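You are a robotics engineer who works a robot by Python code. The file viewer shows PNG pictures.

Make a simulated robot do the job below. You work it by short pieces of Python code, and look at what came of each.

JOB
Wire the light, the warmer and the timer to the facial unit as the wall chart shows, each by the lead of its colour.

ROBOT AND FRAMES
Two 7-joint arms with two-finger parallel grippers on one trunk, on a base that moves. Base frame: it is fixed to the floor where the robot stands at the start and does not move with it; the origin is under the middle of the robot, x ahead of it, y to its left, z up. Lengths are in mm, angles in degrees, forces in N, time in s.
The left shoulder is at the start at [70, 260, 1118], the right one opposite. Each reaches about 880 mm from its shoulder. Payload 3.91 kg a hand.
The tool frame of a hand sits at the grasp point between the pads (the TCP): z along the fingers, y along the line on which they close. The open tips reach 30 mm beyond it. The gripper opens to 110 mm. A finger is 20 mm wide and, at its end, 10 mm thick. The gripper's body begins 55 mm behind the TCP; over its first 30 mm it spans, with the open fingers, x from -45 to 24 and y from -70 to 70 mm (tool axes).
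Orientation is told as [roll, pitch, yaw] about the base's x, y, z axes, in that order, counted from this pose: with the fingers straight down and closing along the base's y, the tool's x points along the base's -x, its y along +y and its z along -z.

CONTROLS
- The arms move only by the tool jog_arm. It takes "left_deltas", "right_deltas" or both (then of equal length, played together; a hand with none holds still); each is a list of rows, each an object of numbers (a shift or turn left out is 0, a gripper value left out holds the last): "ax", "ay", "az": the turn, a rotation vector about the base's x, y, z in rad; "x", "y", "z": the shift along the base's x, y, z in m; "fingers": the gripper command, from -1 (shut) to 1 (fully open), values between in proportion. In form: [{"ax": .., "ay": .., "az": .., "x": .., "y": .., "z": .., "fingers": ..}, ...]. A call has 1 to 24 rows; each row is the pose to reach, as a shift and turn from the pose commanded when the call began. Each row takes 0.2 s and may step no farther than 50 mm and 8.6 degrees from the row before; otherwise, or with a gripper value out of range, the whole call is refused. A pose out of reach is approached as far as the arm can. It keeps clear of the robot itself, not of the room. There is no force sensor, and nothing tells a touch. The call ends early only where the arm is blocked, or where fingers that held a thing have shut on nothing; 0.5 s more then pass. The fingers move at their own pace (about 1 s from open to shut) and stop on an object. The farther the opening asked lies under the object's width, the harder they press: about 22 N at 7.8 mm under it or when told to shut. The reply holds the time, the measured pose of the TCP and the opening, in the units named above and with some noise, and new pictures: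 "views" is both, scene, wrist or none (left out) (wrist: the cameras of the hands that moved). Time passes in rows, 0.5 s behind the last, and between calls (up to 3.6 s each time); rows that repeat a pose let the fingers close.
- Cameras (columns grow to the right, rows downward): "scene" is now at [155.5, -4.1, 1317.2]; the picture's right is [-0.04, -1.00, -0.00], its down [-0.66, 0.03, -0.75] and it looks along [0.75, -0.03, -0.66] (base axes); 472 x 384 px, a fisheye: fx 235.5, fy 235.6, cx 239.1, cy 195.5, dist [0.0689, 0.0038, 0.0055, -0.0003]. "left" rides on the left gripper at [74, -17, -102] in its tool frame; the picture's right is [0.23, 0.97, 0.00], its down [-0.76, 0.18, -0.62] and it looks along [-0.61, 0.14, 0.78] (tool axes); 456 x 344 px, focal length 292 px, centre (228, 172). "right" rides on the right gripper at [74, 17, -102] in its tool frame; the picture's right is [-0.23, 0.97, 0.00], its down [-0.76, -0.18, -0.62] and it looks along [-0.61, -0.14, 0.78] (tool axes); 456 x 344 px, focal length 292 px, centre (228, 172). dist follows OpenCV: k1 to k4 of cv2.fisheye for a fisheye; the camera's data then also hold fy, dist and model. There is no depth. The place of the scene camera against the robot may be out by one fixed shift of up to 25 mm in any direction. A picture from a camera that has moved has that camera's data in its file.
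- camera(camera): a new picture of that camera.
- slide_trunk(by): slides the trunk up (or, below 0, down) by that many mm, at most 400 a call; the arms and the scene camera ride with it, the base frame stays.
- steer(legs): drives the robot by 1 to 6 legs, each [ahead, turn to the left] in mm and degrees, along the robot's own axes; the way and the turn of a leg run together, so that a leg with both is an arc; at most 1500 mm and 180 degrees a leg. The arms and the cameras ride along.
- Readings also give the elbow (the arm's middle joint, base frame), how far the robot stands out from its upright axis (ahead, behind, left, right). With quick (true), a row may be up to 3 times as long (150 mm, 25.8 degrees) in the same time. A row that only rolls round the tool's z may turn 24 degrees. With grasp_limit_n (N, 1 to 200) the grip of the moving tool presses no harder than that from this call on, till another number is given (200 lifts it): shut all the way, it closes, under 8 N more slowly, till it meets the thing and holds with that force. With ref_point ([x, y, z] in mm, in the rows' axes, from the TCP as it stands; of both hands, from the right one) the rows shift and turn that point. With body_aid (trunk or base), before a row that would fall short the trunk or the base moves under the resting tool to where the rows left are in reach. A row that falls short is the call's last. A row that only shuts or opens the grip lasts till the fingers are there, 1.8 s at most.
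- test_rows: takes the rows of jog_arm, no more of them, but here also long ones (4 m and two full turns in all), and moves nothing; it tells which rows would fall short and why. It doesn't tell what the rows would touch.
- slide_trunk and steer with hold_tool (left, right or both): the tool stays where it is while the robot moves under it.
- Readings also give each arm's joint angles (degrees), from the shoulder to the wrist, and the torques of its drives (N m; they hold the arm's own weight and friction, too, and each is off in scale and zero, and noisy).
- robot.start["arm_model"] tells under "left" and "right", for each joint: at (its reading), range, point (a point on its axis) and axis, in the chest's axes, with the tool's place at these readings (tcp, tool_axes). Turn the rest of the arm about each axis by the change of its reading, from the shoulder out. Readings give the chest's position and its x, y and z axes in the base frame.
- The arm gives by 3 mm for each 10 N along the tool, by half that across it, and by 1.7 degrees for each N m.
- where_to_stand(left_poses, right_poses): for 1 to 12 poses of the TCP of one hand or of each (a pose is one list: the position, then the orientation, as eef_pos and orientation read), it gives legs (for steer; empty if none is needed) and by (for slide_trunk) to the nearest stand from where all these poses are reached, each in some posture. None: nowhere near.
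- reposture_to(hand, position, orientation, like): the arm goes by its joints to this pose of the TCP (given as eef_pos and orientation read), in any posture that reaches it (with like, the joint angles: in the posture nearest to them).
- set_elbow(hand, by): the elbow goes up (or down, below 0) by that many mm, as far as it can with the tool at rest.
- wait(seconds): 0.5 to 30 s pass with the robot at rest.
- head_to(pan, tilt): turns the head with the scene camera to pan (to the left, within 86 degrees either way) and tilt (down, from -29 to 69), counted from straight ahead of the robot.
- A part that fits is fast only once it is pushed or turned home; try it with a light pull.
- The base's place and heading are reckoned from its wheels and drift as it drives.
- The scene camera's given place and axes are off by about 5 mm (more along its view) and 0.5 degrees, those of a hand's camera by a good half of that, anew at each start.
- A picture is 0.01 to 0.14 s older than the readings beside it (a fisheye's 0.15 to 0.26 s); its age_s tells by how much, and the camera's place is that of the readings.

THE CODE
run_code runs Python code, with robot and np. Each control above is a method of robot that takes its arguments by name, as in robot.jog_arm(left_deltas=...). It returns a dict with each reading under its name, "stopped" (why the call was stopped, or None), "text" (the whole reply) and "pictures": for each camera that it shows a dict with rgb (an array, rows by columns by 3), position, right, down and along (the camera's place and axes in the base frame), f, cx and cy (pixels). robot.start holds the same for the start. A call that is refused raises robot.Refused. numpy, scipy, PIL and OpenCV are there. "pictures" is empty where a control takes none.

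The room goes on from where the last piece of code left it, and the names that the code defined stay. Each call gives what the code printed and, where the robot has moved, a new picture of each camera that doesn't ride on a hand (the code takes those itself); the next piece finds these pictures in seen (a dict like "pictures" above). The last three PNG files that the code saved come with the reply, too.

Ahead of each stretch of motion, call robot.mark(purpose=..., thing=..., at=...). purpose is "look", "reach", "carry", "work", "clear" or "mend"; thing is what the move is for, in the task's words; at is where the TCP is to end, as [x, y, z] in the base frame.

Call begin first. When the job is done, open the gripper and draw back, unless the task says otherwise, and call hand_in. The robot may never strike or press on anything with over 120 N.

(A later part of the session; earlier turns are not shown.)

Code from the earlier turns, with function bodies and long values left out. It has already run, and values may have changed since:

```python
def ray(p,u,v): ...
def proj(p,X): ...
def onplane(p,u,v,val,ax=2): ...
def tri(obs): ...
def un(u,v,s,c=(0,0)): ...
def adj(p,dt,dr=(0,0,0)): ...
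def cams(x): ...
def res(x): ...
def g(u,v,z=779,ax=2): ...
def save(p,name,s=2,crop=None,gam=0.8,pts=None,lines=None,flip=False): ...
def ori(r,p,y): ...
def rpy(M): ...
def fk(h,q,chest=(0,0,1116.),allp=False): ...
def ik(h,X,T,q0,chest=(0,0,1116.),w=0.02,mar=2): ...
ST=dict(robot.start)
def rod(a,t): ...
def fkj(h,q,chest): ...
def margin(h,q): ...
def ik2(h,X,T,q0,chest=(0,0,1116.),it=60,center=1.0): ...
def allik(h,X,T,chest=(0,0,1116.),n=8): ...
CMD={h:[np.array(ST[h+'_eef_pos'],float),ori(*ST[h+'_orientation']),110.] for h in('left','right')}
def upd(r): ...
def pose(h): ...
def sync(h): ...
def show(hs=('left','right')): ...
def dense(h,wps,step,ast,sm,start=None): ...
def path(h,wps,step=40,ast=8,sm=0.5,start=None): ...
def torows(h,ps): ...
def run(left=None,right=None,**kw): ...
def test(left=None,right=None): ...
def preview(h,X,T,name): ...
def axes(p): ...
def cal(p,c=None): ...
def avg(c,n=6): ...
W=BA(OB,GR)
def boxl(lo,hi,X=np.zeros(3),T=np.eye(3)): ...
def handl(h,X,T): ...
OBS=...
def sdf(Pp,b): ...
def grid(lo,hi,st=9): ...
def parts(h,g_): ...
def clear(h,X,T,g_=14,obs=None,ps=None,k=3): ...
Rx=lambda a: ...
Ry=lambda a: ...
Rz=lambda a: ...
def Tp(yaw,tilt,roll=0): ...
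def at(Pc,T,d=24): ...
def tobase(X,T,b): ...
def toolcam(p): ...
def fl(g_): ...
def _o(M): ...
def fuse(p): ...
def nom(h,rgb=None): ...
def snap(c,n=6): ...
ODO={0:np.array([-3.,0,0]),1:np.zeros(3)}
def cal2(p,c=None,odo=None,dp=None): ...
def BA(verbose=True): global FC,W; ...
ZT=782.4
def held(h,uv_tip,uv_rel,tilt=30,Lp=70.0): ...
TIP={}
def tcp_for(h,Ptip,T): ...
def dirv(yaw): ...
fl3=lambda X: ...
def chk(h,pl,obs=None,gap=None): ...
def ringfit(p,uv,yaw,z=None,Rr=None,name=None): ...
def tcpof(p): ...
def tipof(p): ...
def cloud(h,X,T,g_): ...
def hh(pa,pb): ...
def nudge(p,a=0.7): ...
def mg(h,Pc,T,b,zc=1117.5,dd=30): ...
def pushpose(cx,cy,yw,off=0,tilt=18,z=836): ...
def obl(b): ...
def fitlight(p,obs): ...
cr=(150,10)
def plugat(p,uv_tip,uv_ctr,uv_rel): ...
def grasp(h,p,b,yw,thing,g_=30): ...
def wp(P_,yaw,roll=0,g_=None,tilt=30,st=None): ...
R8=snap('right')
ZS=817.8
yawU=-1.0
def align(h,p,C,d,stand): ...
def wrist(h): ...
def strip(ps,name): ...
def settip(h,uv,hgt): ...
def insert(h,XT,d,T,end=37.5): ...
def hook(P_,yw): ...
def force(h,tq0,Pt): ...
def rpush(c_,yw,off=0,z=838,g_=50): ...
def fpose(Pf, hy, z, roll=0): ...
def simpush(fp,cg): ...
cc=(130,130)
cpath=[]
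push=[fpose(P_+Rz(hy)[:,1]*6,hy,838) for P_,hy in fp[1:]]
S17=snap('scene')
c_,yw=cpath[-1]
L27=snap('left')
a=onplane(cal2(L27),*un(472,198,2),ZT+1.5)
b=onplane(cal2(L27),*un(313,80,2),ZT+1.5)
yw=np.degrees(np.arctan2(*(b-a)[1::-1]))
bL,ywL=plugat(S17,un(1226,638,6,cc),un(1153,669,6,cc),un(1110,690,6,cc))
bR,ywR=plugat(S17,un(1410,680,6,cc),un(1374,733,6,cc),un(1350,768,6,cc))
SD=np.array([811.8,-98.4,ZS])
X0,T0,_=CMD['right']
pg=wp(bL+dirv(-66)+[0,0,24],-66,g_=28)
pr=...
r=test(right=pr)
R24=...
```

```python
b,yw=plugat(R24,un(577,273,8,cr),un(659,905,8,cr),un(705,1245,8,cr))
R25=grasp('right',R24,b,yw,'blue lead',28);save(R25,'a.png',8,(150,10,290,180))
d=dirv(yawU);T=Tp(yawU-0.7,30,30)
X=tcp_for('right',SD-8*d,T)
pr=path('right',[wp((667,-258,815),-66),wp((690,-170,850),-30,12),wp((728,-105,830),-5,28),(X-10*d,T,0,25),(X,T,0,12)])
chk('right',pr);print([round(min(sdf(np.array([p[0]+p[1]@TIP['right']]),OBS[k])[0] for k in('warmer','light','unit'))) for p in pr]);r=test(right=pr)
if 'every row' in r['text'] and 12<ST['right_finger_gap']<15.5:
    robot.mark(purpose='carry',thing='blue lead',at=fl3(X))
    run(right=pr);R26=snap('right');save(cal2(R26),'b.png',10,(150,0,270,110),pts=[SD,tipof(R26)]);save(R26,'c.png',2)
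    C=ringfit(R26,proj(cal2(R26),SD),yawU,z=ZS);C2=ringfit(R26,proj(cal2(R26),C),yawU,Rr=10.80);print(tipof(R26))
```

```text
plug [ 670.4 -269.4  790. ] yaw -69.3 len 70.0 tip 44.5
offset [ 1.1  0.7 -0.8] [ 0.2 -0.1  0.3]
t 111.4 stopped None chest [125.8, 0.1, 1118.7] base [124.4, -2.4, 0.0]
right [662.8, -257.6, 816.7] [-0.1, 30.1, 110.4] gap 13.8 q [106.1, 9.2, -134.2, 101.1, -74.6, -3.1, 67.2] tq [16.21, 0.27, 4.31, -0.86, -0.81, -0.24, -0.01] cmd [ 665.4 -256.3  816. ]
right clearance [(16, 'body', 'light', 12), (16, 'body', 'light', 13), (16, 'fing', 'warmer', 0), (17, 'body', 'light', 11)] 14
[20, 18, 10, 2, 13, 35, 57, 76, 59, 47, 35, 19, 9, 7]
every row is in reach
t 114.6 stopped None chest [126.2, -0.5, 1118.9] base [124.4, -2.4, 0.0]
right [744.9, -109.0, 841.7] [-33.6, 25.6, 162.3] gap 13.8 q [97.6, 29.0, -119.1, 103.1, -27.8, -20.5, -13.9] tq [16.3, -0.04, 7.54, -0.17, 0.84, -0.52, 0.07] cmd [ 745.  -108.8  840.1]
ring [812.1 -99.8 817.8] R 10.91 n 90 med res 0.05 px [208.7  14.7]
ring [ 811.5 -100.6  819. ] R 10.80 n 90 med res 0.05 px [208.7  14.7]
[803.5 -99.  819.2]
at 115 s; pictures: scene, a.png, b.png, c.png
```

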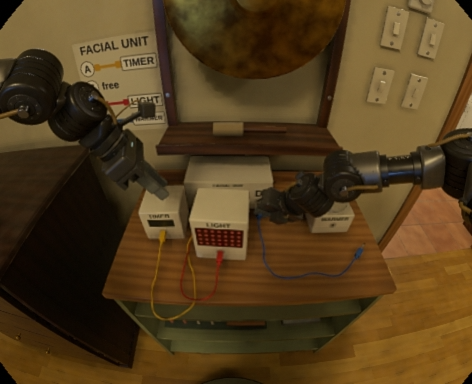

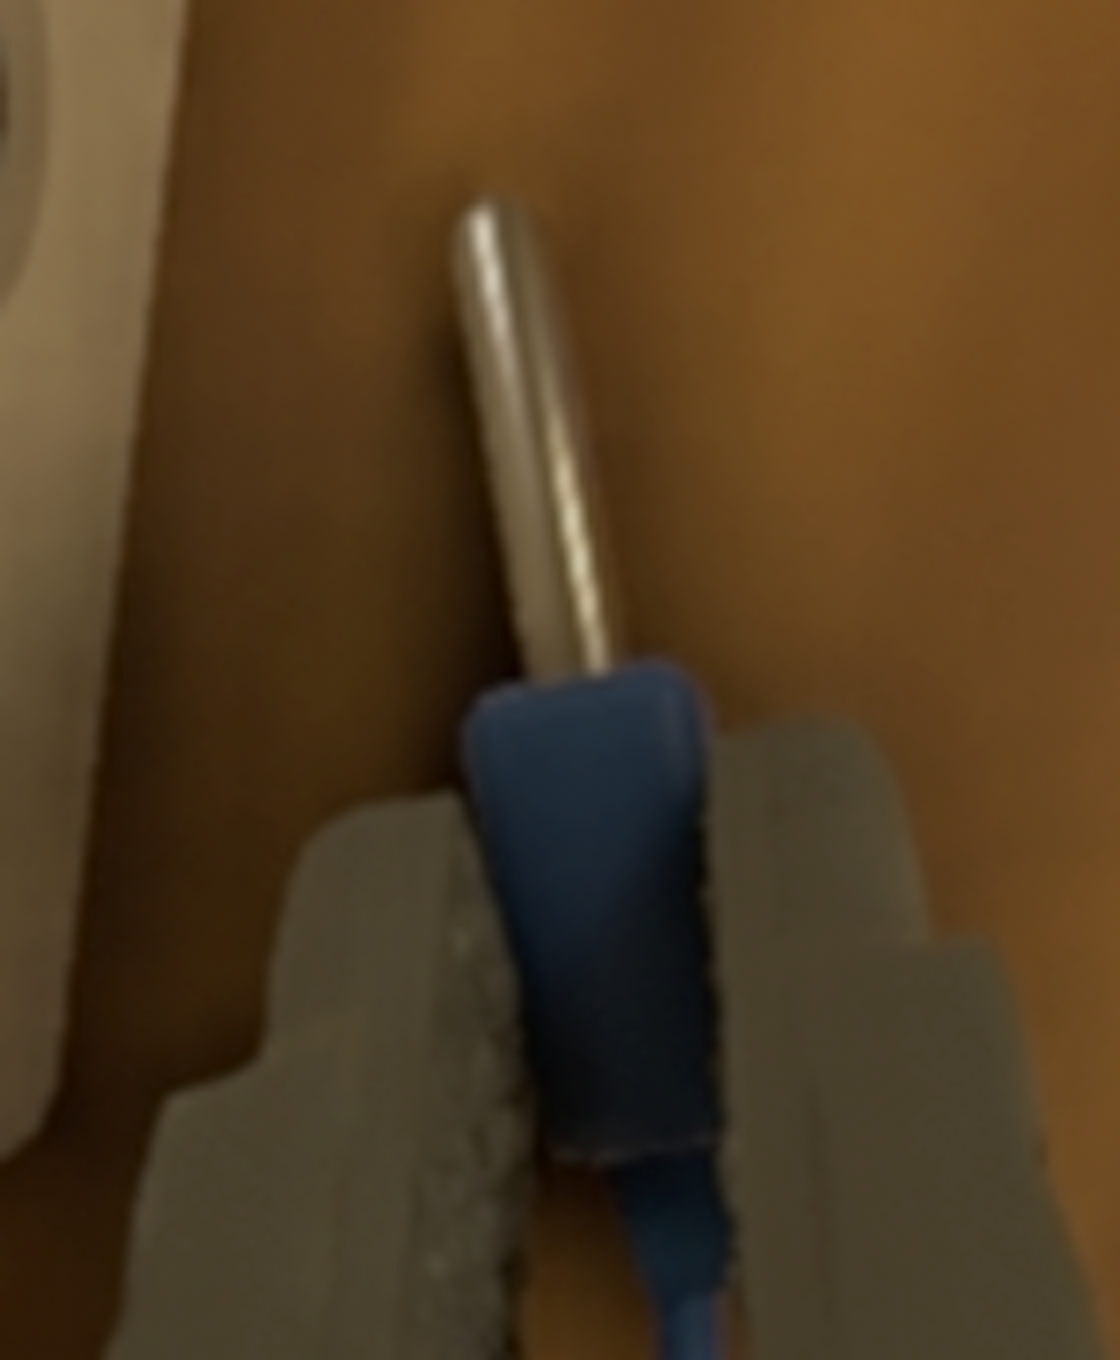

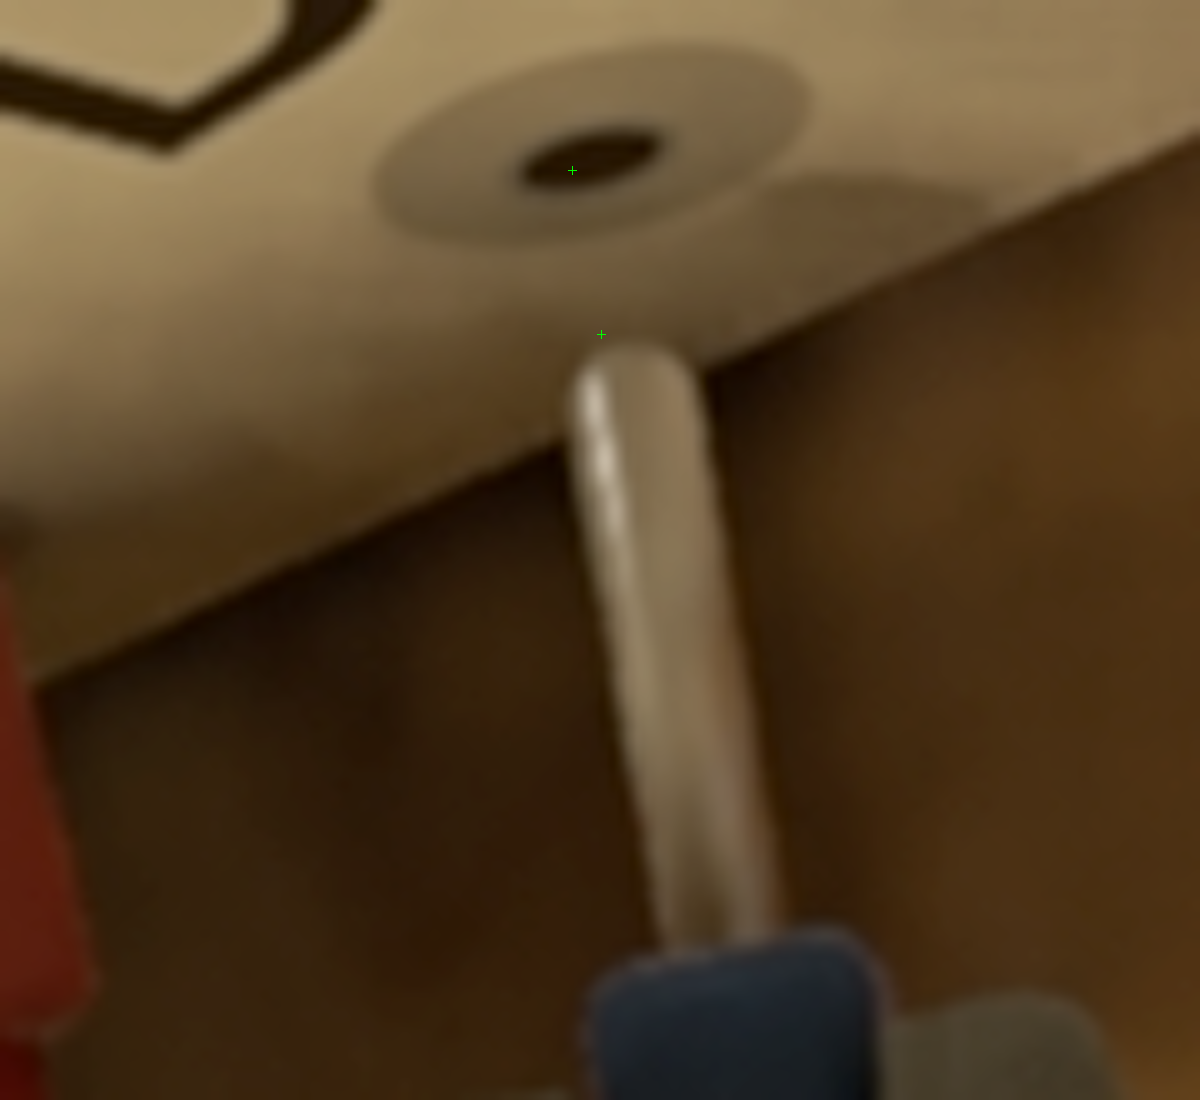

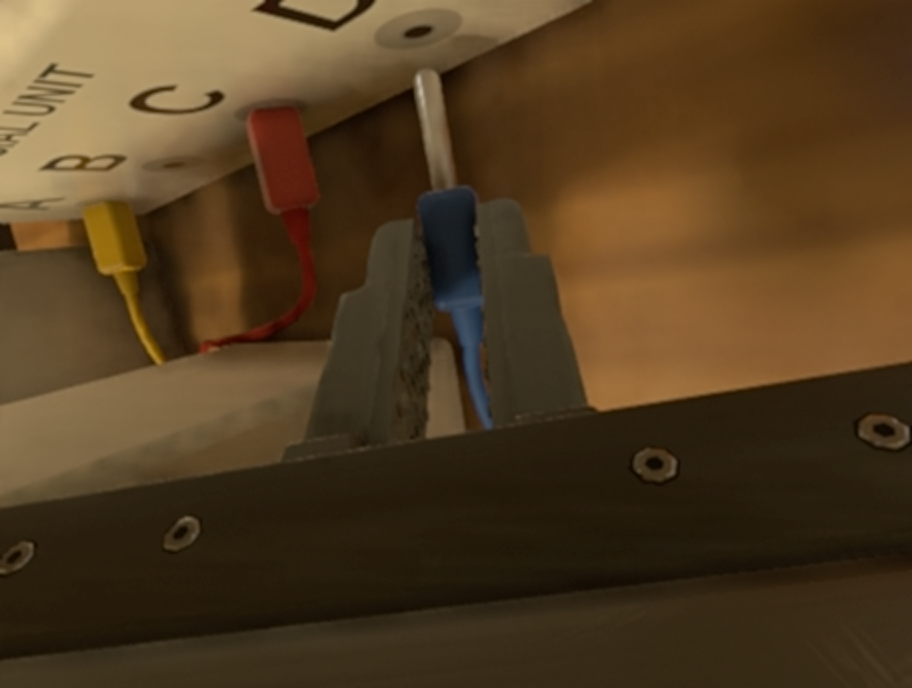

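```python
held('right',un(497,195,8,cr),un(692,1298,8,cr))
settip('right',un(624,342,10,(150,0)),-0.1)
def insert(h,XT,d,T,C,end=37.5):
    tq0=np.array(ST[h+'_joint torques']);Mz=np.stack([d,np.cross([0,0,1],d),[0,0,1]],1)
    run(**{h:[(XT+s_*d,T,0) for s_ in(-3,1,5,10)]})
    F=force(h,tq0,C)[0]@Mz;print('force',F)
    if F[0]<6:
        run(**{h:[(XT+s_*d,T,0) for s_ in(17,23,28,33,end)]});print('force',force(h,tq0,C)[0]@Mz)
    return snap(h),tq0
XT=align('right',R26,.4*C+.6*C2,d,0)
robot.mark(purpose='work',thing='blue lead into socket D',at=fl3(XT+29*d))
R27,tq0=insert('right',XT,d,T,C,38);save(cal2(R27),'a.png',8,(140,20,290,170),pts=[C]);print(tipof(R27),(tipof(R27)-C)@d)
```

```text
tip [36.9  1.2 52.8] rel [-23.7  -0.3  17.8] height over finger tip centre -1.3, ahead 43.4
TIP [37.2  1.4 51.6]
err [ 8.7 -0.7  0.3]
t 115.8 stopped None chest [126.3, -0.8, 1118.9] base [124.5, -2.4, 0.0]
right [762.1, -111.0, 842.1] [-33.5, 25.8, 162.1] gap 13.7 q [97.9, 27.9, -119.8, 99.1, -26.7, -17.7, -15.0] tq [15.71, -0.48, 7.4, -0.85, 1.01, -0.23, -0.03] cmd [ 763.7 -109.8  840.4]
force [ 1.5  1.9 -2.1]
t 117.0 stopped None chest [124.1, -1.0, 1117.4] base [124.3, -2.4, 0.0]
right [784.3, -111.4, 841.1] [-33.1, 25.2, 162.8] gap 13.7 q [97.3, 26.4, -119.3, 93.3, -27.1, -13.0, -16.6] tq [18.99, -0.82, 9.59, -4.43, 2.2, -2.82, -0.02] cmd [ 791.7 -110.2  840.4]
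force [15.9  4.5 -4.1]
[ 841.9 -101.7  817.9] 29.78980021425994
at 117 s; pictures: scene, a.png
```

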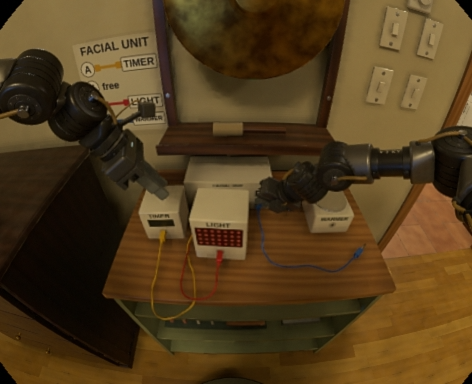

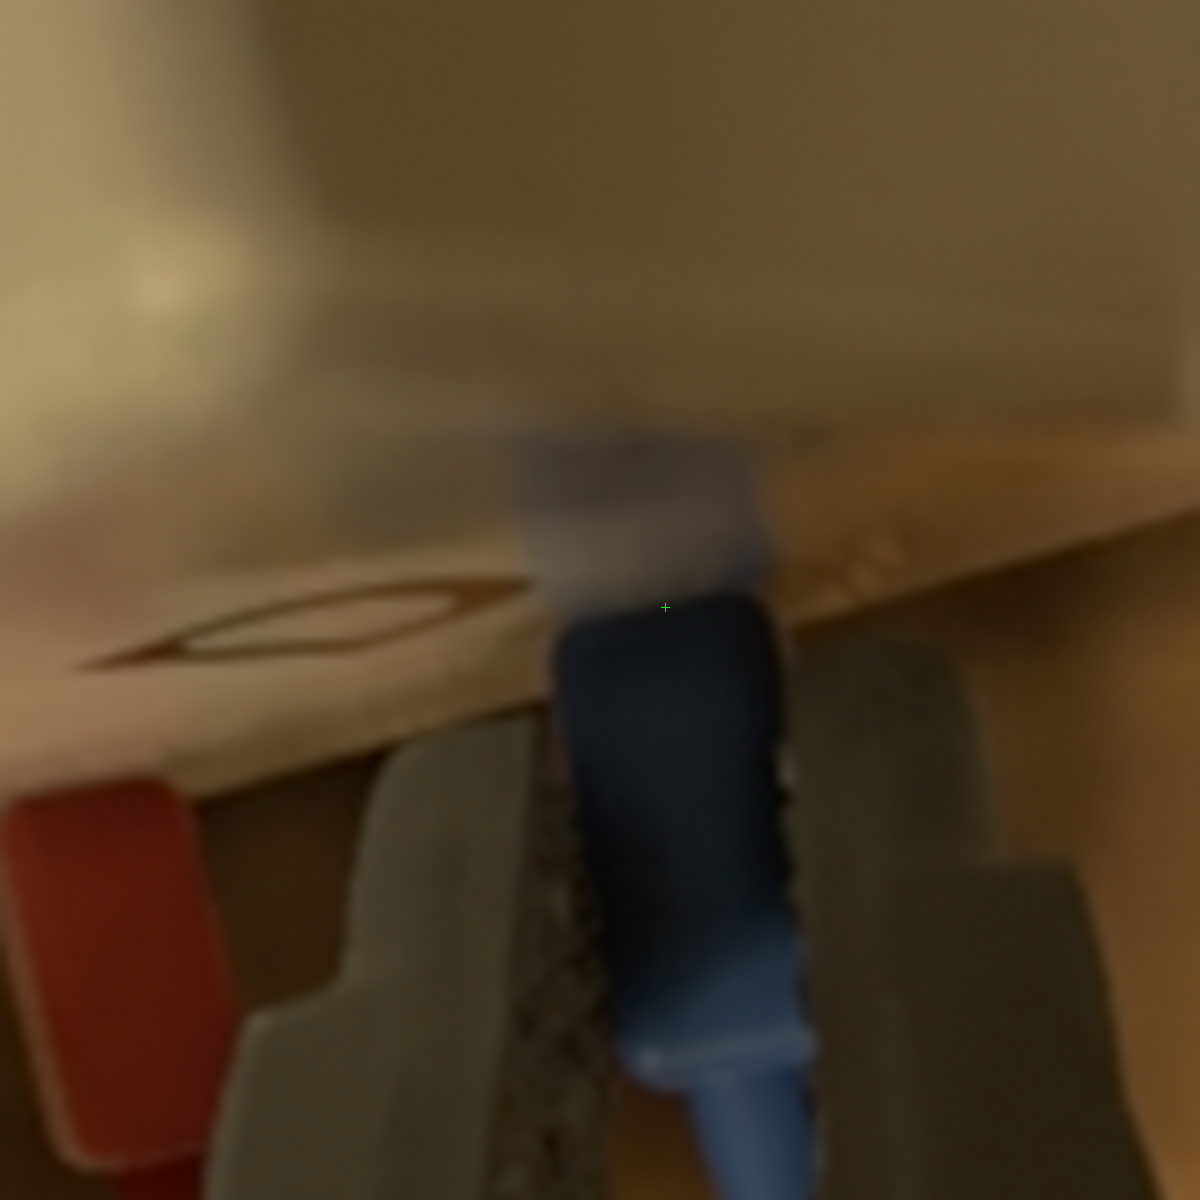

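```python
run(right=[(XT+s_*d,T,0) for s_ in(32,27.3)]);print(force('right',tq0,C)[0])
R28=snap('right');print((tipof(R28)-C)@d);strip([R27,R28],'a.png')
S18=snap('scene');save(cal2(S18),'b.png',10,(290,170,400,290))
OBS['Dplug']=[791,-99,42,18,809,827,-1];OBS['light']=[685,6,110,130,ZT,929,-4.9]
nudge(L27,0.7)
def lpush(cx,cy,yw,off):
    T_=Tp(yw-90,13);return at(np.array([cx,cy,848.])+Rz(yw)@np.array([-4,65+9.7+off,0]),T_,30),T_,44.
k0=lpush(685,6,-4.9,5);k1=lpush(684.5,-14,3,-4)
pl=path('left',[(k0[0]+[-2,8,90],k0[1],44),(*k0,28),(*k1,8),(k1[0]+[0,14,25],k1[1],44,20),(k1[0]+[-4,14,125],Tp(-80,25),24)],sm=0.35)
for i,p in enumerate(pl):print(i,clear('left',*p,k=3))
r=test(left=pl)
```

```text
t 117.7 stopped None chest [126.2, -1.4, 1118.2] base [124.7, -2.4, 0.1]
right [781.4, -110.8, 842.6] [-33.5, 25.8, 162.1] gap 13.7 q [97.2, 26.9, -119.1, 94.7, -26.9, -14.9, -16.4] tq [15.1, -1.6, 7.61, 1.69, 1.21, 1.15, 0.03] cmd [ 781.  -110.1  840.4]
[-6.5  2.5  1.2]
28.49297814379357
offset [-0.9 -0.4 -2.1] [0.2 0.1 0.1]
0 [(76, 'fing', 'light'), (107, 'fing', 'timer'), (151, 'body', 'shelf')]
1 [(58, 'fing', 'light'), (89, 'fing', 'timer'), (131, 'body', 'shelf')]
2 [(41, 'fing', 'light'), (71, 'fing', 'timer'), (109, 'body', 'shelf')]
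3 [(24, 'fing', 'light'), (56, 'fing', 'timer'), (89, 'body', 'shelf')]
4 [(12, 'fing', 'light'), (36, 'fing', 'timer'), (79, 'body', 'shelf')]
5 [(9, 'fing', 'light'), (18, 'fing', 'timer'), (60, 'body', 'light')]
6 [(7, 'fing', 'light'), (10, 'fing', 'timer'), (34, 'body', 'light')]
7 [(4, 'fing', 'light'), (9, 'fing', 'timer'), (13, 'body', 'light')]
8 [(-4, 'fing', 'light'), (7, 'body', 'light'), (13, 'fing', 'timer')]
9 [(-12, 'fing', 'light'), (5, 'body', 'light'), (20, 'fing', 'timer')]
10 [(-20, 'fing', 'light'), (4, 'body', 'light'), (26, 'fing', 'timer')]
11 [(-22, 'fing', 'light'), (4, 'body', 'light'), (30, 'fing', 'timer')]
12 [(-20, 'fing', 'light'), (18, 'body', 'light'), (27, 'fing', 'timer')]
13 [(-16, 'fing', 'light'), (30, 'fing', 'timer'), (43, 'body', 'light')]
14 [(-4, 'fing', 'light'), (49, 'fing', 'timer'), (78, 'body', 'light')]
15 [(30, 'fing', 'light'), (79, 'fing', 'timer'), (105, 'body', 'shelf')]
16 [(42, 'fing', 'light'), (90, 'fing', 'timer'), (110, 'body', 'shelf')]
every row is in reach
at 118 s; pictures: scene, a.png, b.png
```

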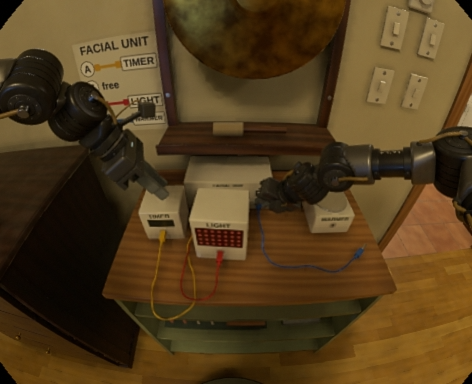

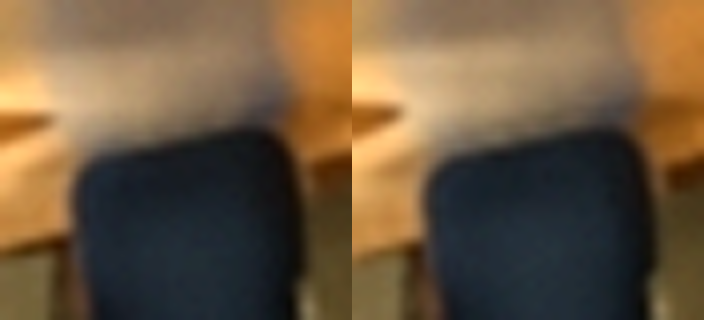

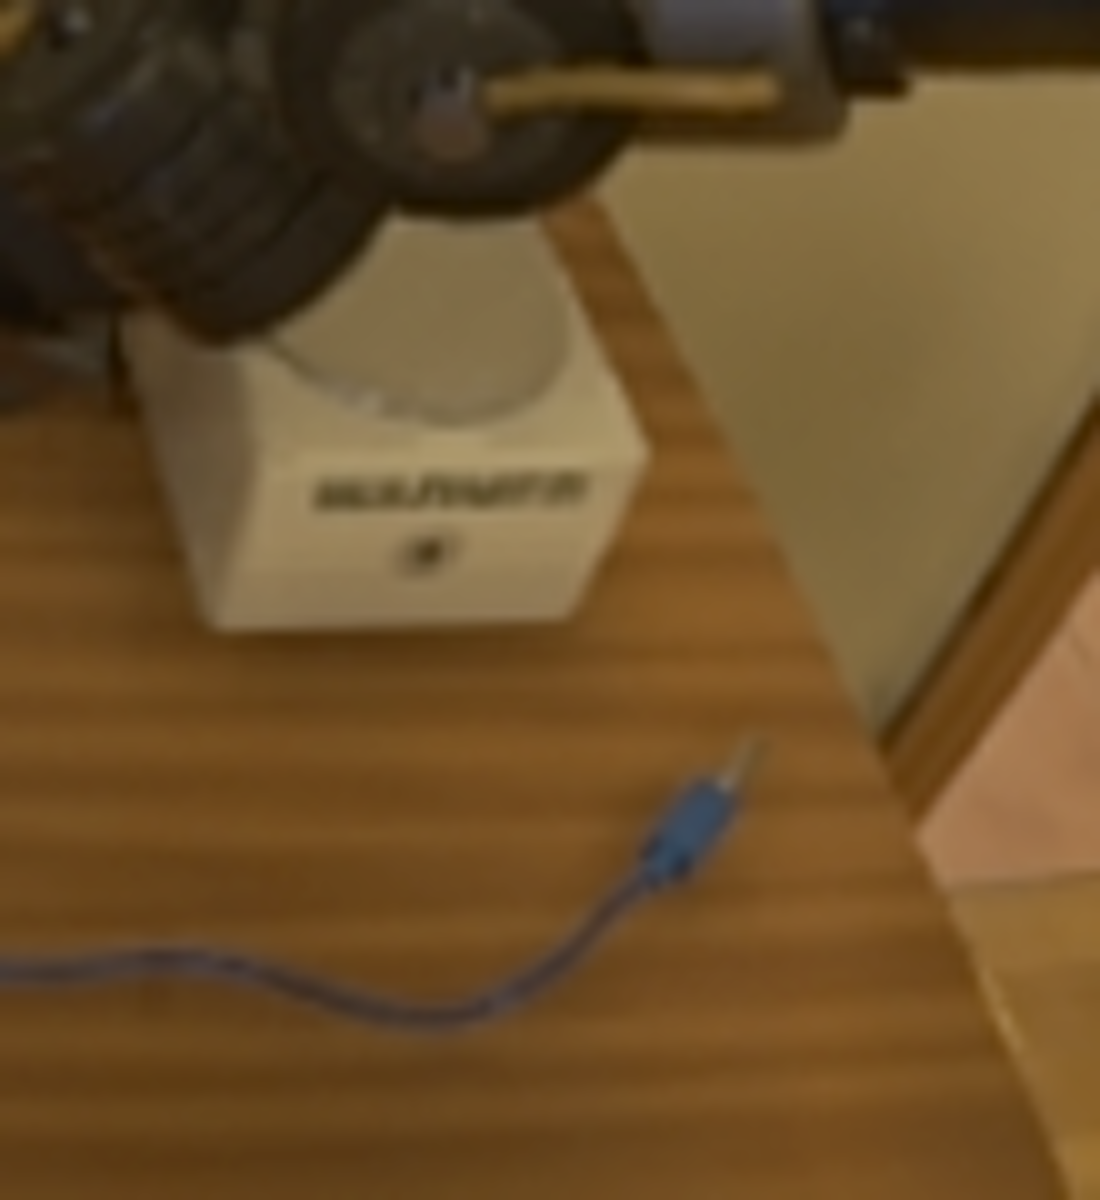

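```python
bR,ywR=plugat(S18,un(765,737,10,(290,170)),un(692,829,10,(290,170)),un(645,886,10,(290,170)))
Xn=XT+29.5*d
robot.mark(purpose='clear',thing='blue lead',at=fl3(Xn));run(right=[(Xn,T,0),(Xn,T,27)])
pr=path('right',[(Xn-52*T[:,2],T,28),wp((705,-210,885),-22,14,28),wp((672,-270,888),-40,0,28)])
chk('right',pr[1:]);print(min(hh(a,pr[min(i,len(pr)-1)]) for i,a in enumerate(pl)));r=test(left=pl,right=pr)
if 'every row' in r['text']:
    robot.mark(purpose='work',thing='light',at=fl3(k1[0]));r=run(left=pl,right=pr)
    L28=snap('left');R29=snap('right');S19=snap('scene')
    save(cal2(L28),'a.png',3,lines=obl([685,-14,110,130,ZT,929,3]));save(cal2(S19),'b.png',6,(130,130,390,330),lines=obl([685,-14,110,130,ZT,929,3]))
```

```text
plug [ 621.7 -369.2  790. ] yaw -51.4 len 74.2 tip 46.7
t 118.5 stopped None chest [125.5, -1.1, 1118.7] base [124.4, -2.4, 0.1]
right [781.3, -108.7, 841.2] [-33.5, 25.8, 162.1] gap 27.0 q [97.1, 26.7, -119.1, 94.6, -26.9, -15.1, -16.2] tq [17.09, 0.37, 7.57, -0.48, 0.98, -0.33, 0.02] cmd [ 783.2 -110.1  840.4]
right clearance [(15, 'fing', 'Dplug', 0), (17, 'cam', 'shelf', 0), (21, 'fing', 'unit', 0), (25, 'fing', 'warmer', 4)] 9
167
every row is in reach
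t 122.4 stopped None chest [125.7, -1.2, 1118.2] base [124.4, -2.4, 0.0]
left [673.6, 77.9, 1003.0] [-0.1, 25.0, 99.6] gap 25.4 q [121.0, 23.2, -116.3, 101.3, -43.9, 24.5, -83.0] tq [27.46, -0.84, 4.66, -3.46, 0.82, 0.13, -0.2] cmd [ 672.5   77.1 1002.2]
right [658.5, -260.4, 912.8] [-0.1, 29.9, 139.7] gap 27.0 q [119.0, 19.3, -128.0, 118.6, -74.2, -10.0, 43.9] tq [14.6, 0.04, 5.04, -0.98, -0.56, -0.49, 0.06] cmd [ 660.5 -260.4  914. ]
at 122 s; pictures: scene, a.png, b.png
```

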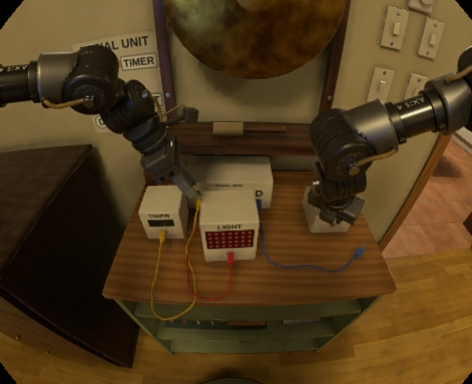

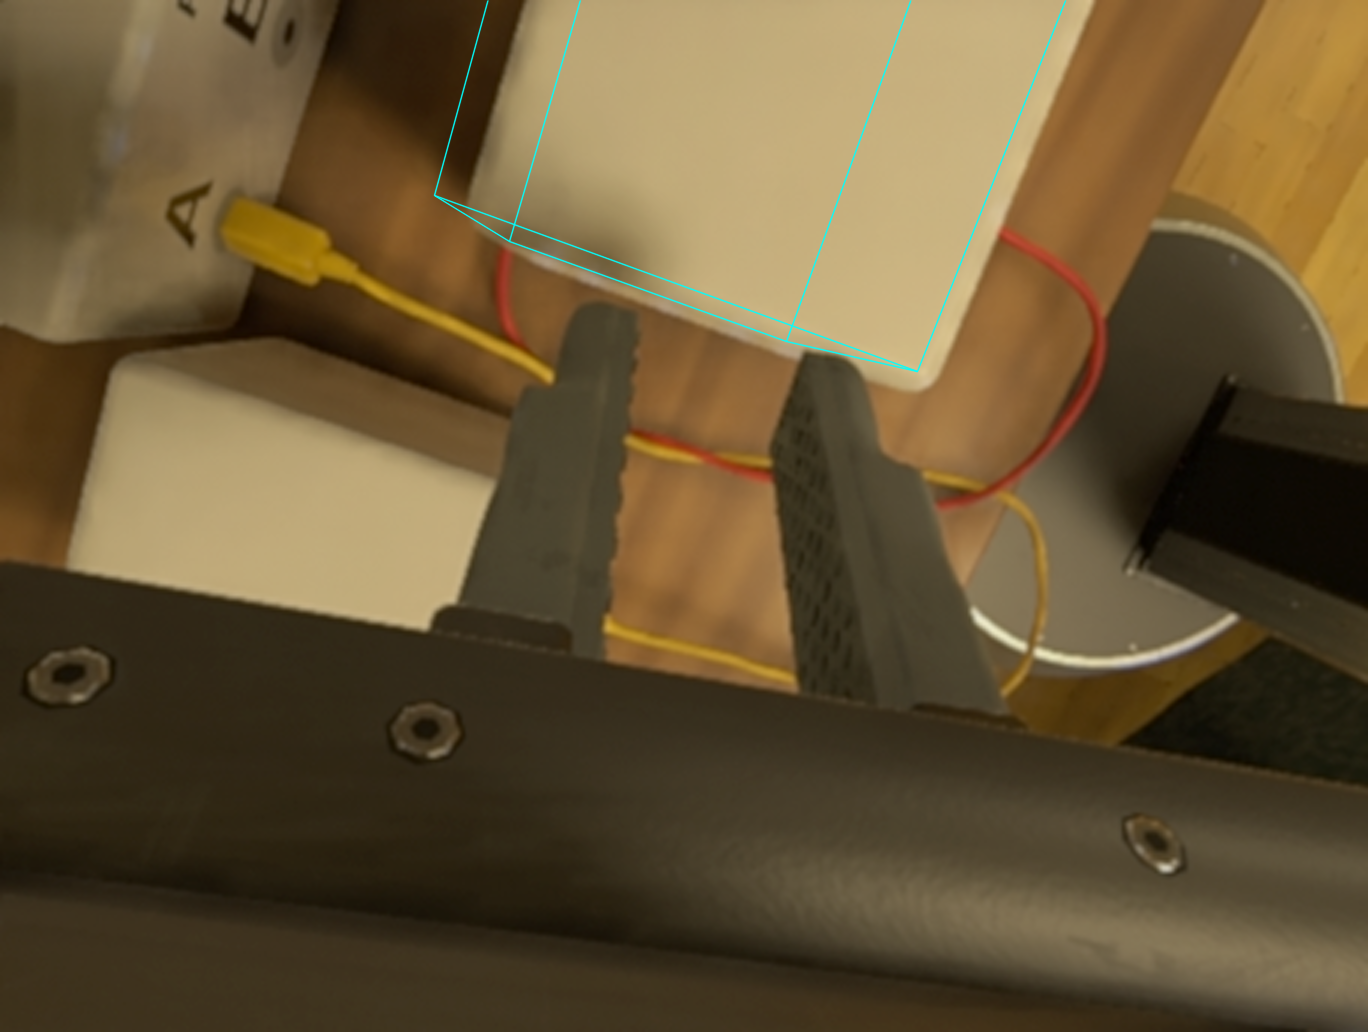

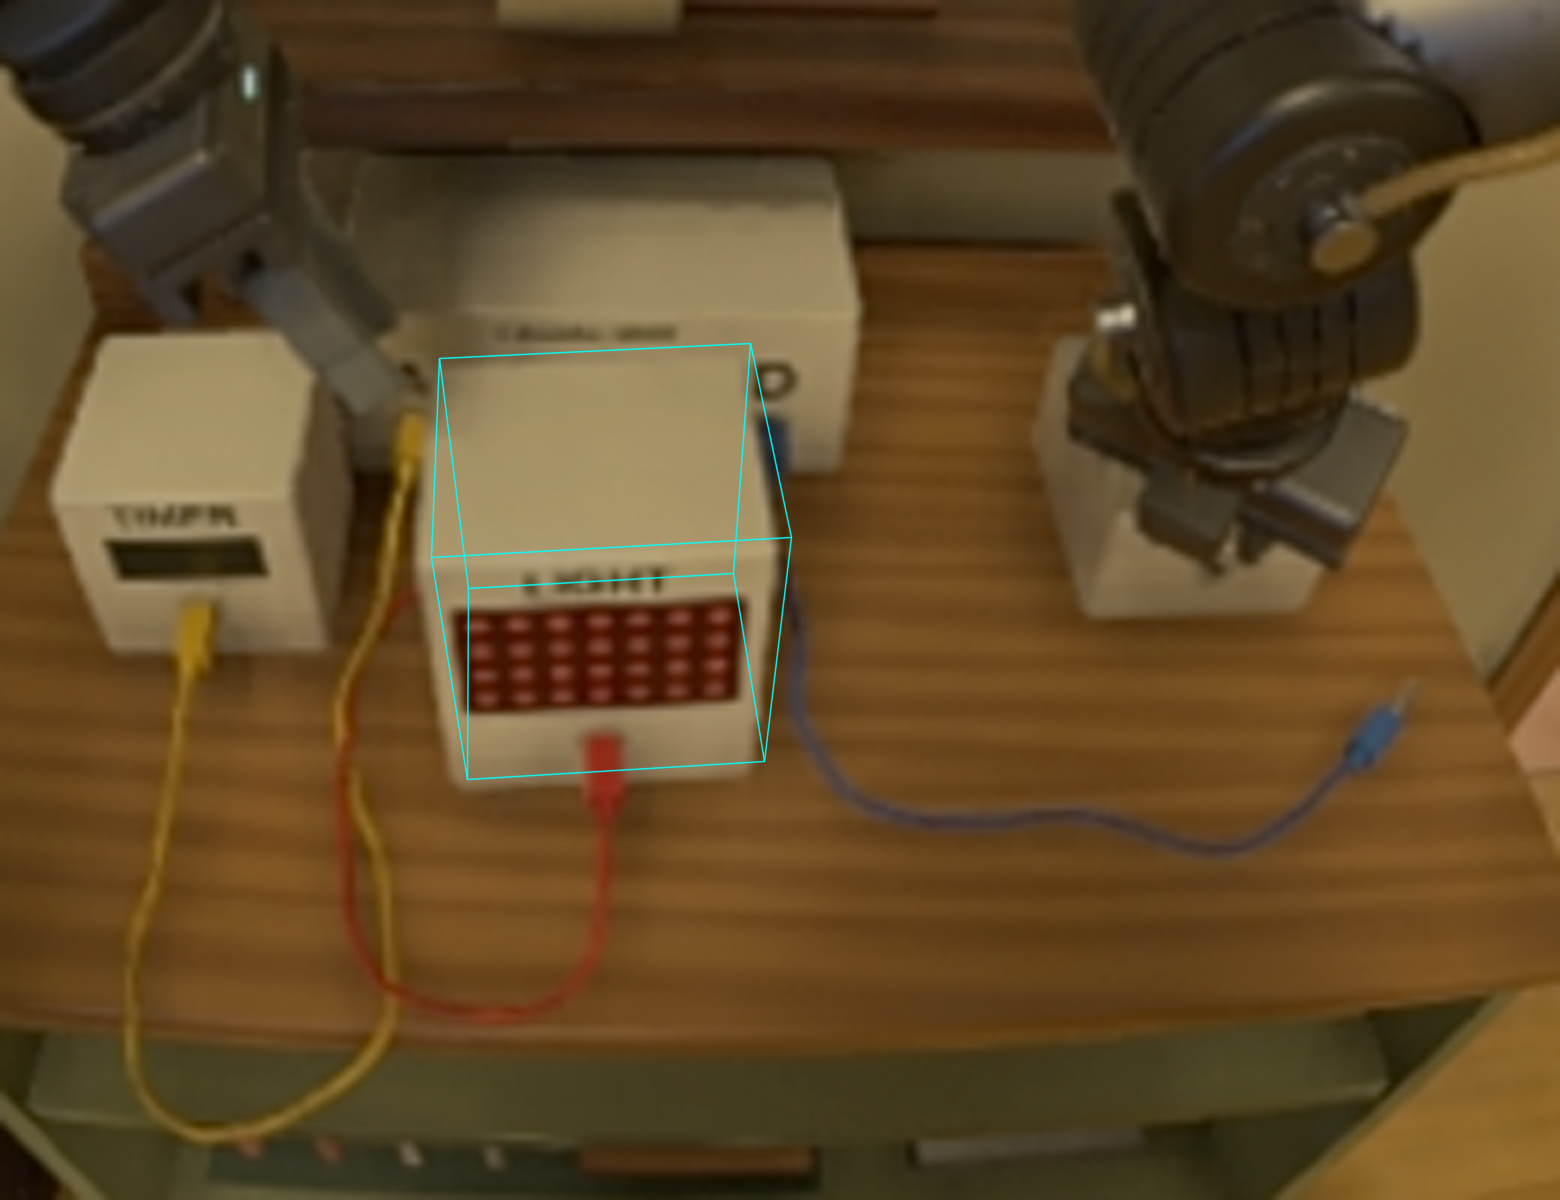

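```python
OBS['light']=[680,-10,110,130,ZT,929,1];OBS['Lplug']=[604,-11,42,16,810,826,1]
nudge(L28,0.6);nudge(R29,0.6)
robot.mark(purpose='reach',thing='blue lead',at=[612,-357,816])
r=upd(robot.steer(legs=[[0,-11]]));print(r['text'])
EP=2;ODO[2]=np.zeros(3)
R30=snap('right');L29=snap('left');S20=snap('scene')
for p in(R30,L29):CMD[p['cam']][:2]=tcpof(p)
save(cal2(R30),'a.png',3,pts=[W['warm'],bR]);save(cal2(L29),'b.png',2,pts=[W['B']],lines=obl(OBS['light']));save(cal2(S20),'c.png',5,(50,100,370,340),lines=obl(OBS['warmer']),pts=[W['warm'],bR])
```

```text
offset [2.1 0.8 0.3] [-0.  -0.1 -0.3]
offset [-1.1  0.  -1.3] [ 0.1 -0.  -0.3]
t: 123.9
left_eef_pos: [677.7, -31.9, 1002.4]
left_orientation: [-0.2, 24.8, 88.8]
left_finger_gap: 25.4
left_joint angles: [121.0, 23.1, -116.2, 101.3, -44.1, 24.4, -82.4]
left_joint torques: [27.85, -1.56, 4.51, -2.89, 0.89, -0.02, -0.14]
left_elbow: [579.0, 302.1, 1290.6]
right_eef_pos: [597.9, -358.9, 913.3]
right_orientation: [-0.1, 29.9, 128.5]
right_finger_gap: 27.0
right_joint angles: [119.0, 19.3, -128.0, 118.6, -74.2, -10.0, 43.8]
right_joint torques: [15.14, 0.04, 4.83, -0.94, -0.6, -0.48, 0.02]
right_elbow: [445.6, -432.3, 1279.6]
trunk travel left (down, up): [-627.0, 313.0]
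robot x, y, heading: [119.8, -2.7, -11.0]
stands out: [603.0, 284.0, 456.0, 438.0]
chest position: [125.3, -1.6, 1118.3]
chest axes: [[0.9808, -0.195, 0.0], [0.195, 0.9808, 0.0006], [-0.0001, -0.0006, 1.0]]
head pan, tilt: [-2.2, 41.5]
at 124 s; pictures: scene, a.png, b.png, c.png
```

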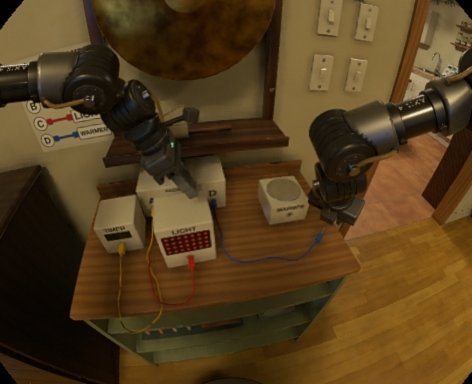

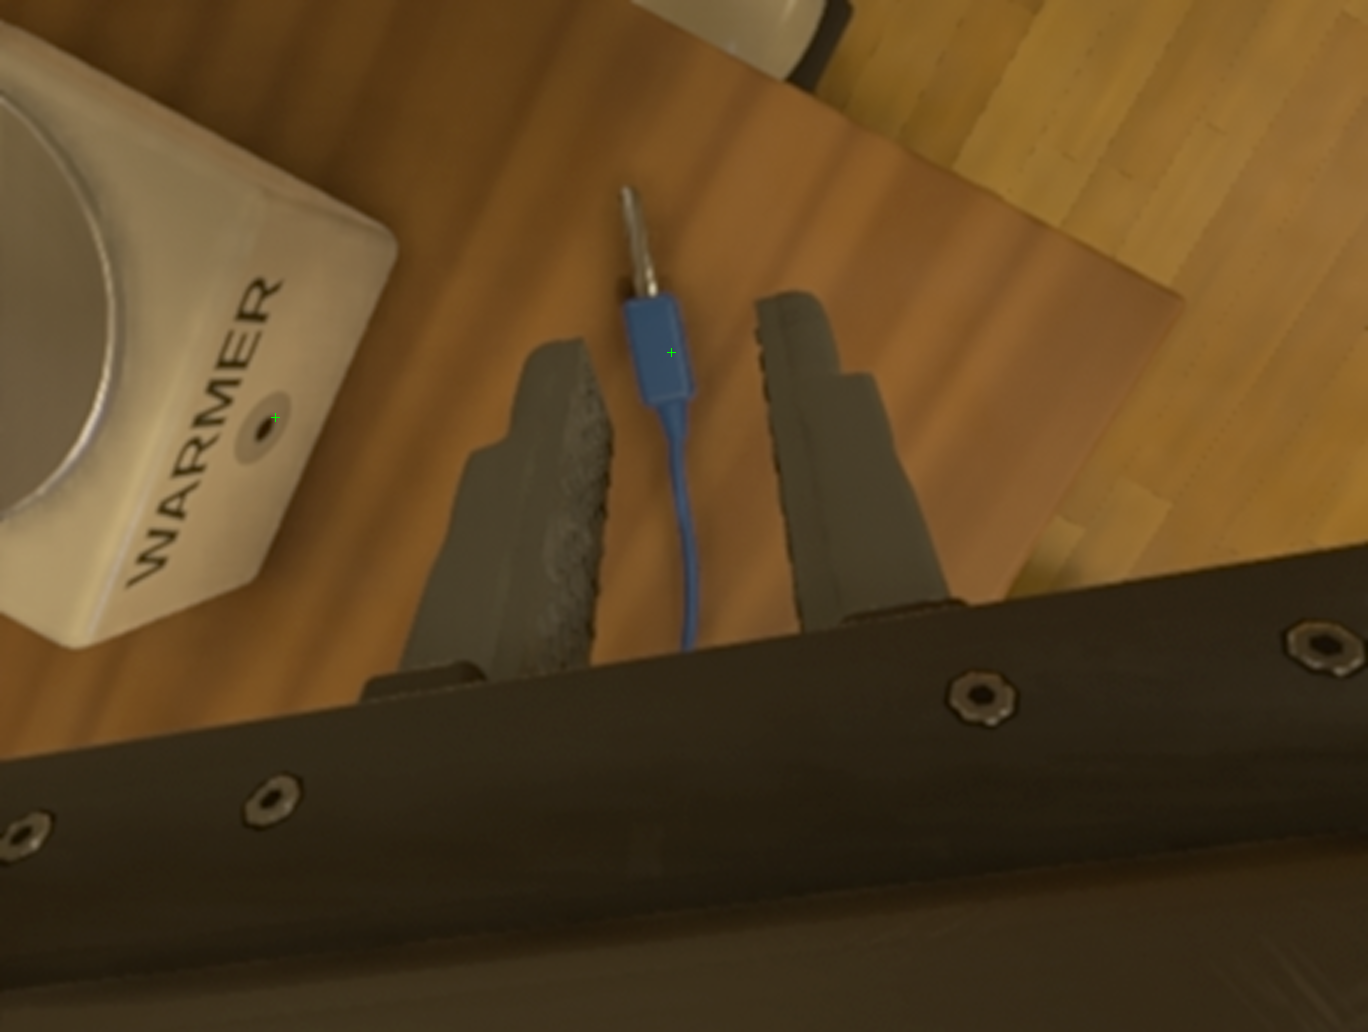

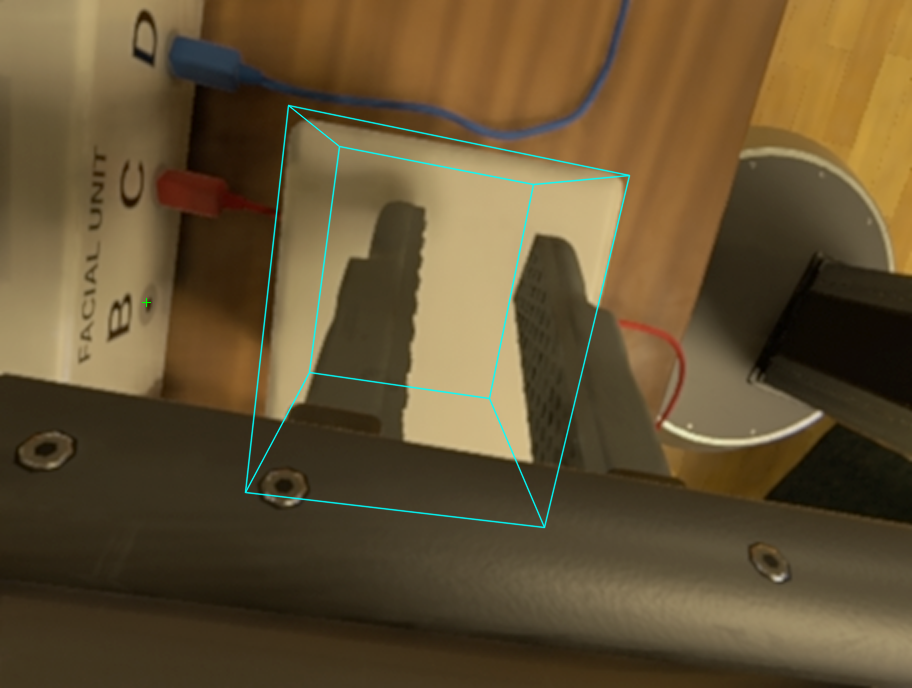

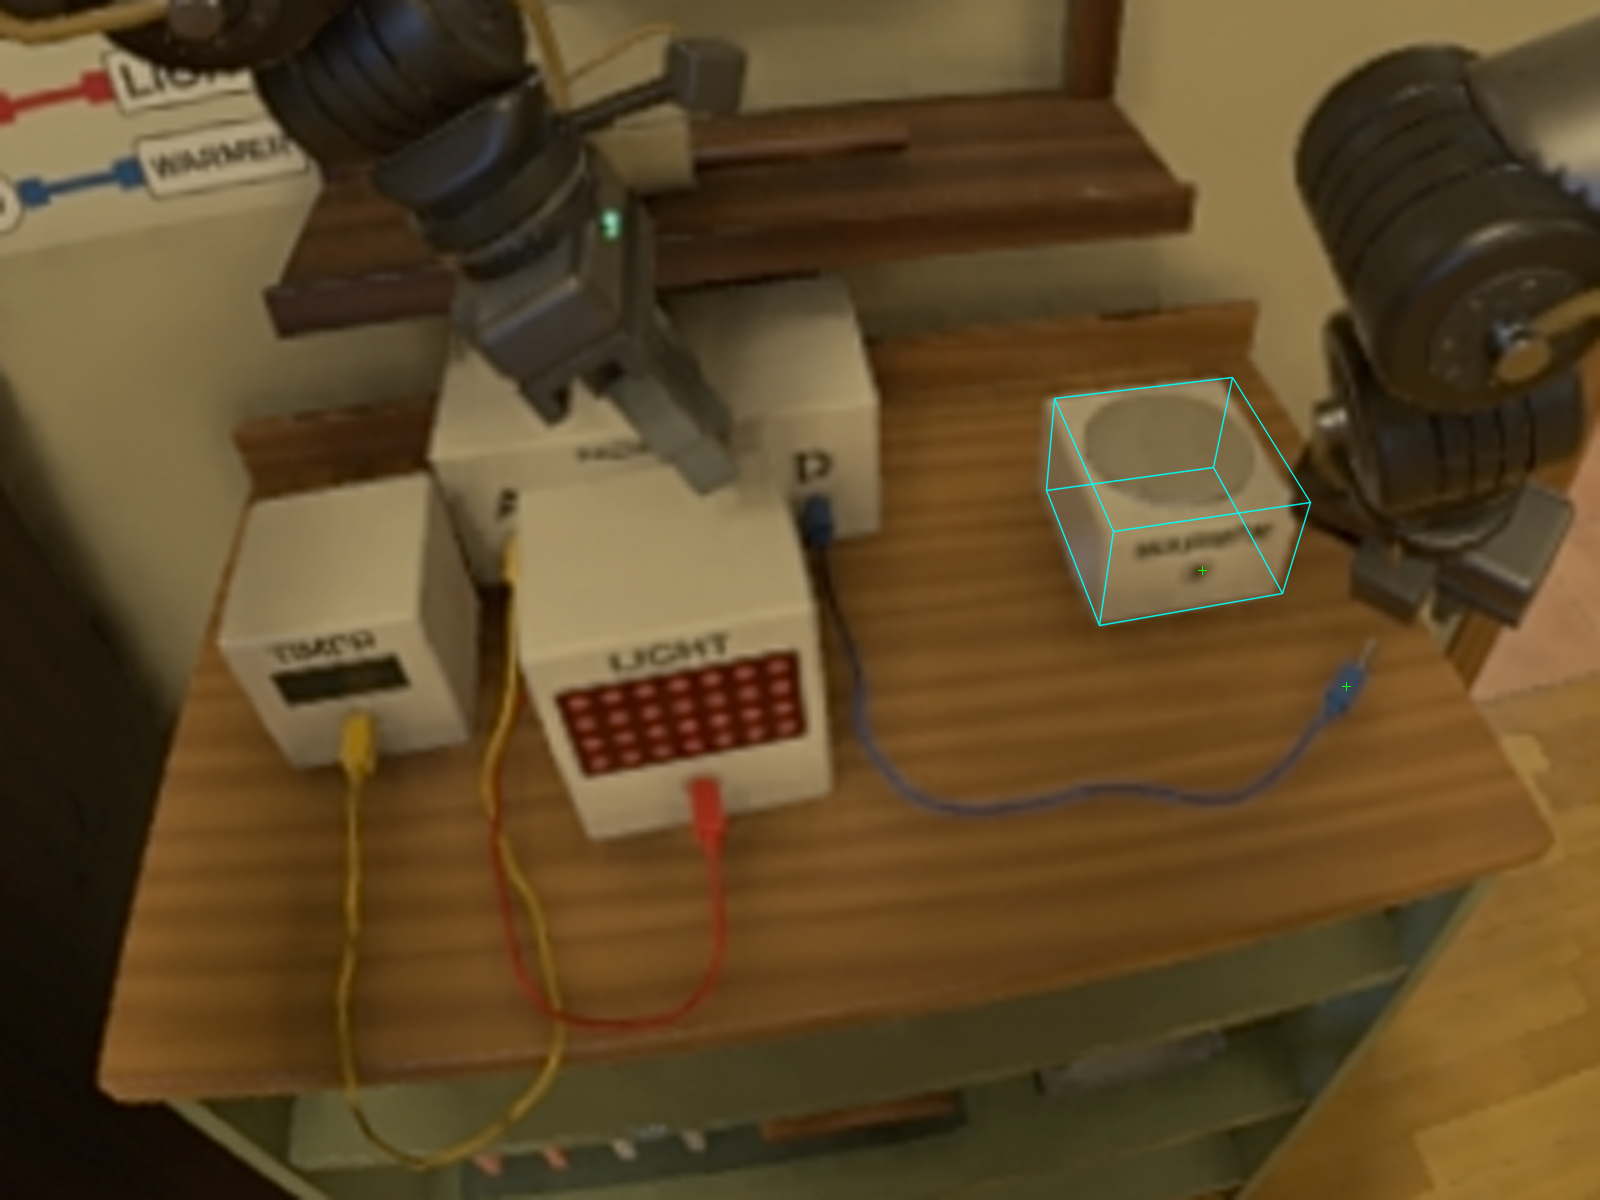

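```python
c=cal2(R30)
a=onplane(c,*un(398,255,3),ZT+2);b=onplane(c,*un(258,575,3),ZT+2);yW=np.degrees(np.arctan2(-(b-a)[0],(b-a)[1]));print('yaw',yW)
c_=cal2(R8);a=onplane(c_,*un(450,150,3),ZT+2);b=onplane(c_,*un(378,695,3),ZT+2);print('yaw',np.degrees(np.arctan2(-(b-a)[0],(b-a)[1])))
SW=ringfit(R30,un(264,429,3),yW,z=ZS)
print('top',onplane(c,*un(75,648,3),SW[0]+2.5,0),onplane(cal2(R24),*un(222,315,2),708,0))
OBS['warmer']=[*(SW+60*dirv(yW))[:2],120,120,ZT,858,yW]
bR,ywR=plugat(R30,un(627,183,3),un(660,350,3),un(675,436,3))
for y_,t_,tip in[(-75,32,(755,-305)),(-80,35,(755,-303)),(-82,32,(755,-303))]:
    Ts=Tp(y_,t_);Xs=at([*tip,864],Ts,30)
    print(y_,t_,clear('left',Xs,Ts,24,k=4),mg('left',[*tip,864],Ts,(125,-2,-11.2)),[hh((Xs,Ts,24),wp(SW-[12,0,0],yW,ro,0)) for ro in(0,10,20)])
```

```text
yaw -0.9327540502295916
yaw -0.25950035472007865
ring [ 706.6 -303.2  817.8] R 10.89 n 90 med res 0.05 px [ 87.4 142.3]
top [ 709.1 -246.   855.4] [ 708.  -247.   854.9]
plug [ 624.6 -368.4  790. ] yaw -52.2 len 70.1 tip 45.7
-75 32 [(1, 'fing', 'warmer'), (16, 'body', 'shelf'), (24, 'cam', 'shelf'), (41, 'wrist', 'shelf')] 6 [9, 16, 21]
-80 35 [(0, 'fing', 'warmer'), (12, 'body', 'shelf'), (27, 'cam', 'shelf'), (31, 'wrist', 'shelf')] 9 [20, 22, 27]
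-82 32 [(1, 'fing', 'warmer'), (10, 'body', 'shelf'), (26, 'cam', 'shelf'), (29, 'wrist', 'shelf')] 5 [18, 25, 29]
at 124 s; pictures: none, as the robot has not moved
```

```python
yW=-0.6
Ts=Tp(-79,35);Xs=at([752,-303,864.5],Ts,30)
pl=path('left',[((705,-170,985),Tp(-83,32),24),(Xs+[-14,22,42],Ts,24),(Xs+[0,0,12],Ts,24,25),(Xs+[0,0,3],Ts,24,10),(Xs+[0,0,-4.5],Ts,24,5)])
pg=wp(bR+dirv(ywR)+[0,0,24],ywR,g_=30)
pr=path('right',[pg],step=20)
chk('left',pl[:-5]);print([[c for c in clear('left',*p,k=8) if c[2]=='shelf'][:1] for p in pl[-6:]]);print(min(hh(a,pr[min(i,len(pr)-1)]) for i,a in enumerate(pl)));r=test(left=pl,right=pr)
if 'every row' in r['text']:
    robot.mark(purpose='reach',thing='blue lead',at=fl3(pg[0]-[0,0,24]))
    run(left=pl,right=pr)
    R31=snap('right');save(R31,'a.png',8,(150,10,290,180));L30=snap('left');save(cal2(L30),'b.png',2,lines=obl(OBS['warmer']));print(tcpof(L30)[0])
```

```text
left clearance [(25, 'body', 'shelf', 7), (35, 'body', 'shelf', 6), (37, 'fing', 'light', 1), (38, 'fing', 'warmer', 7)] 8
[[(25, 'body', 'shelf')], [(17, 'body', 'shelf')], [(15, 'body', 'shelf')], [(16, 'body', 'shelf')], [(17, 'body', 'shelf')], [(17, 'body', 'shelf')]]
50
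every row is in reach
t 127.3 stopped None chest [125.2, -0.3, 1116.8] base [119.8, -2.7, -11.0]
left [749.4, -282.9, 888.9] [0.0, 35.2, 101.2] gap 25.4 q [97.4, -12.9, -117.1, 48.3, -34.3, 22.1, -78.8] tq [27.37, 0.24, 0.95, -1.73, 0.23, 0.16, -0.24] cmd [ 748.7 -286.1  884.6]
right [613.7, -355.7, 840.3] [0.2, 29.8, 128.0] gap 29.8 q [108.8, 16.9, -130.3, 111.1, -71.6, -17.2, 42.5] tq [15.42, 0.43, 4.91, -0.67, -0.53, -0.57, -0.02] cmd [ 616.  -357.3  840. ]
[ 750.1 -283.2  889.1]
at 127 s; pictures: scene, a.png, b.png
```

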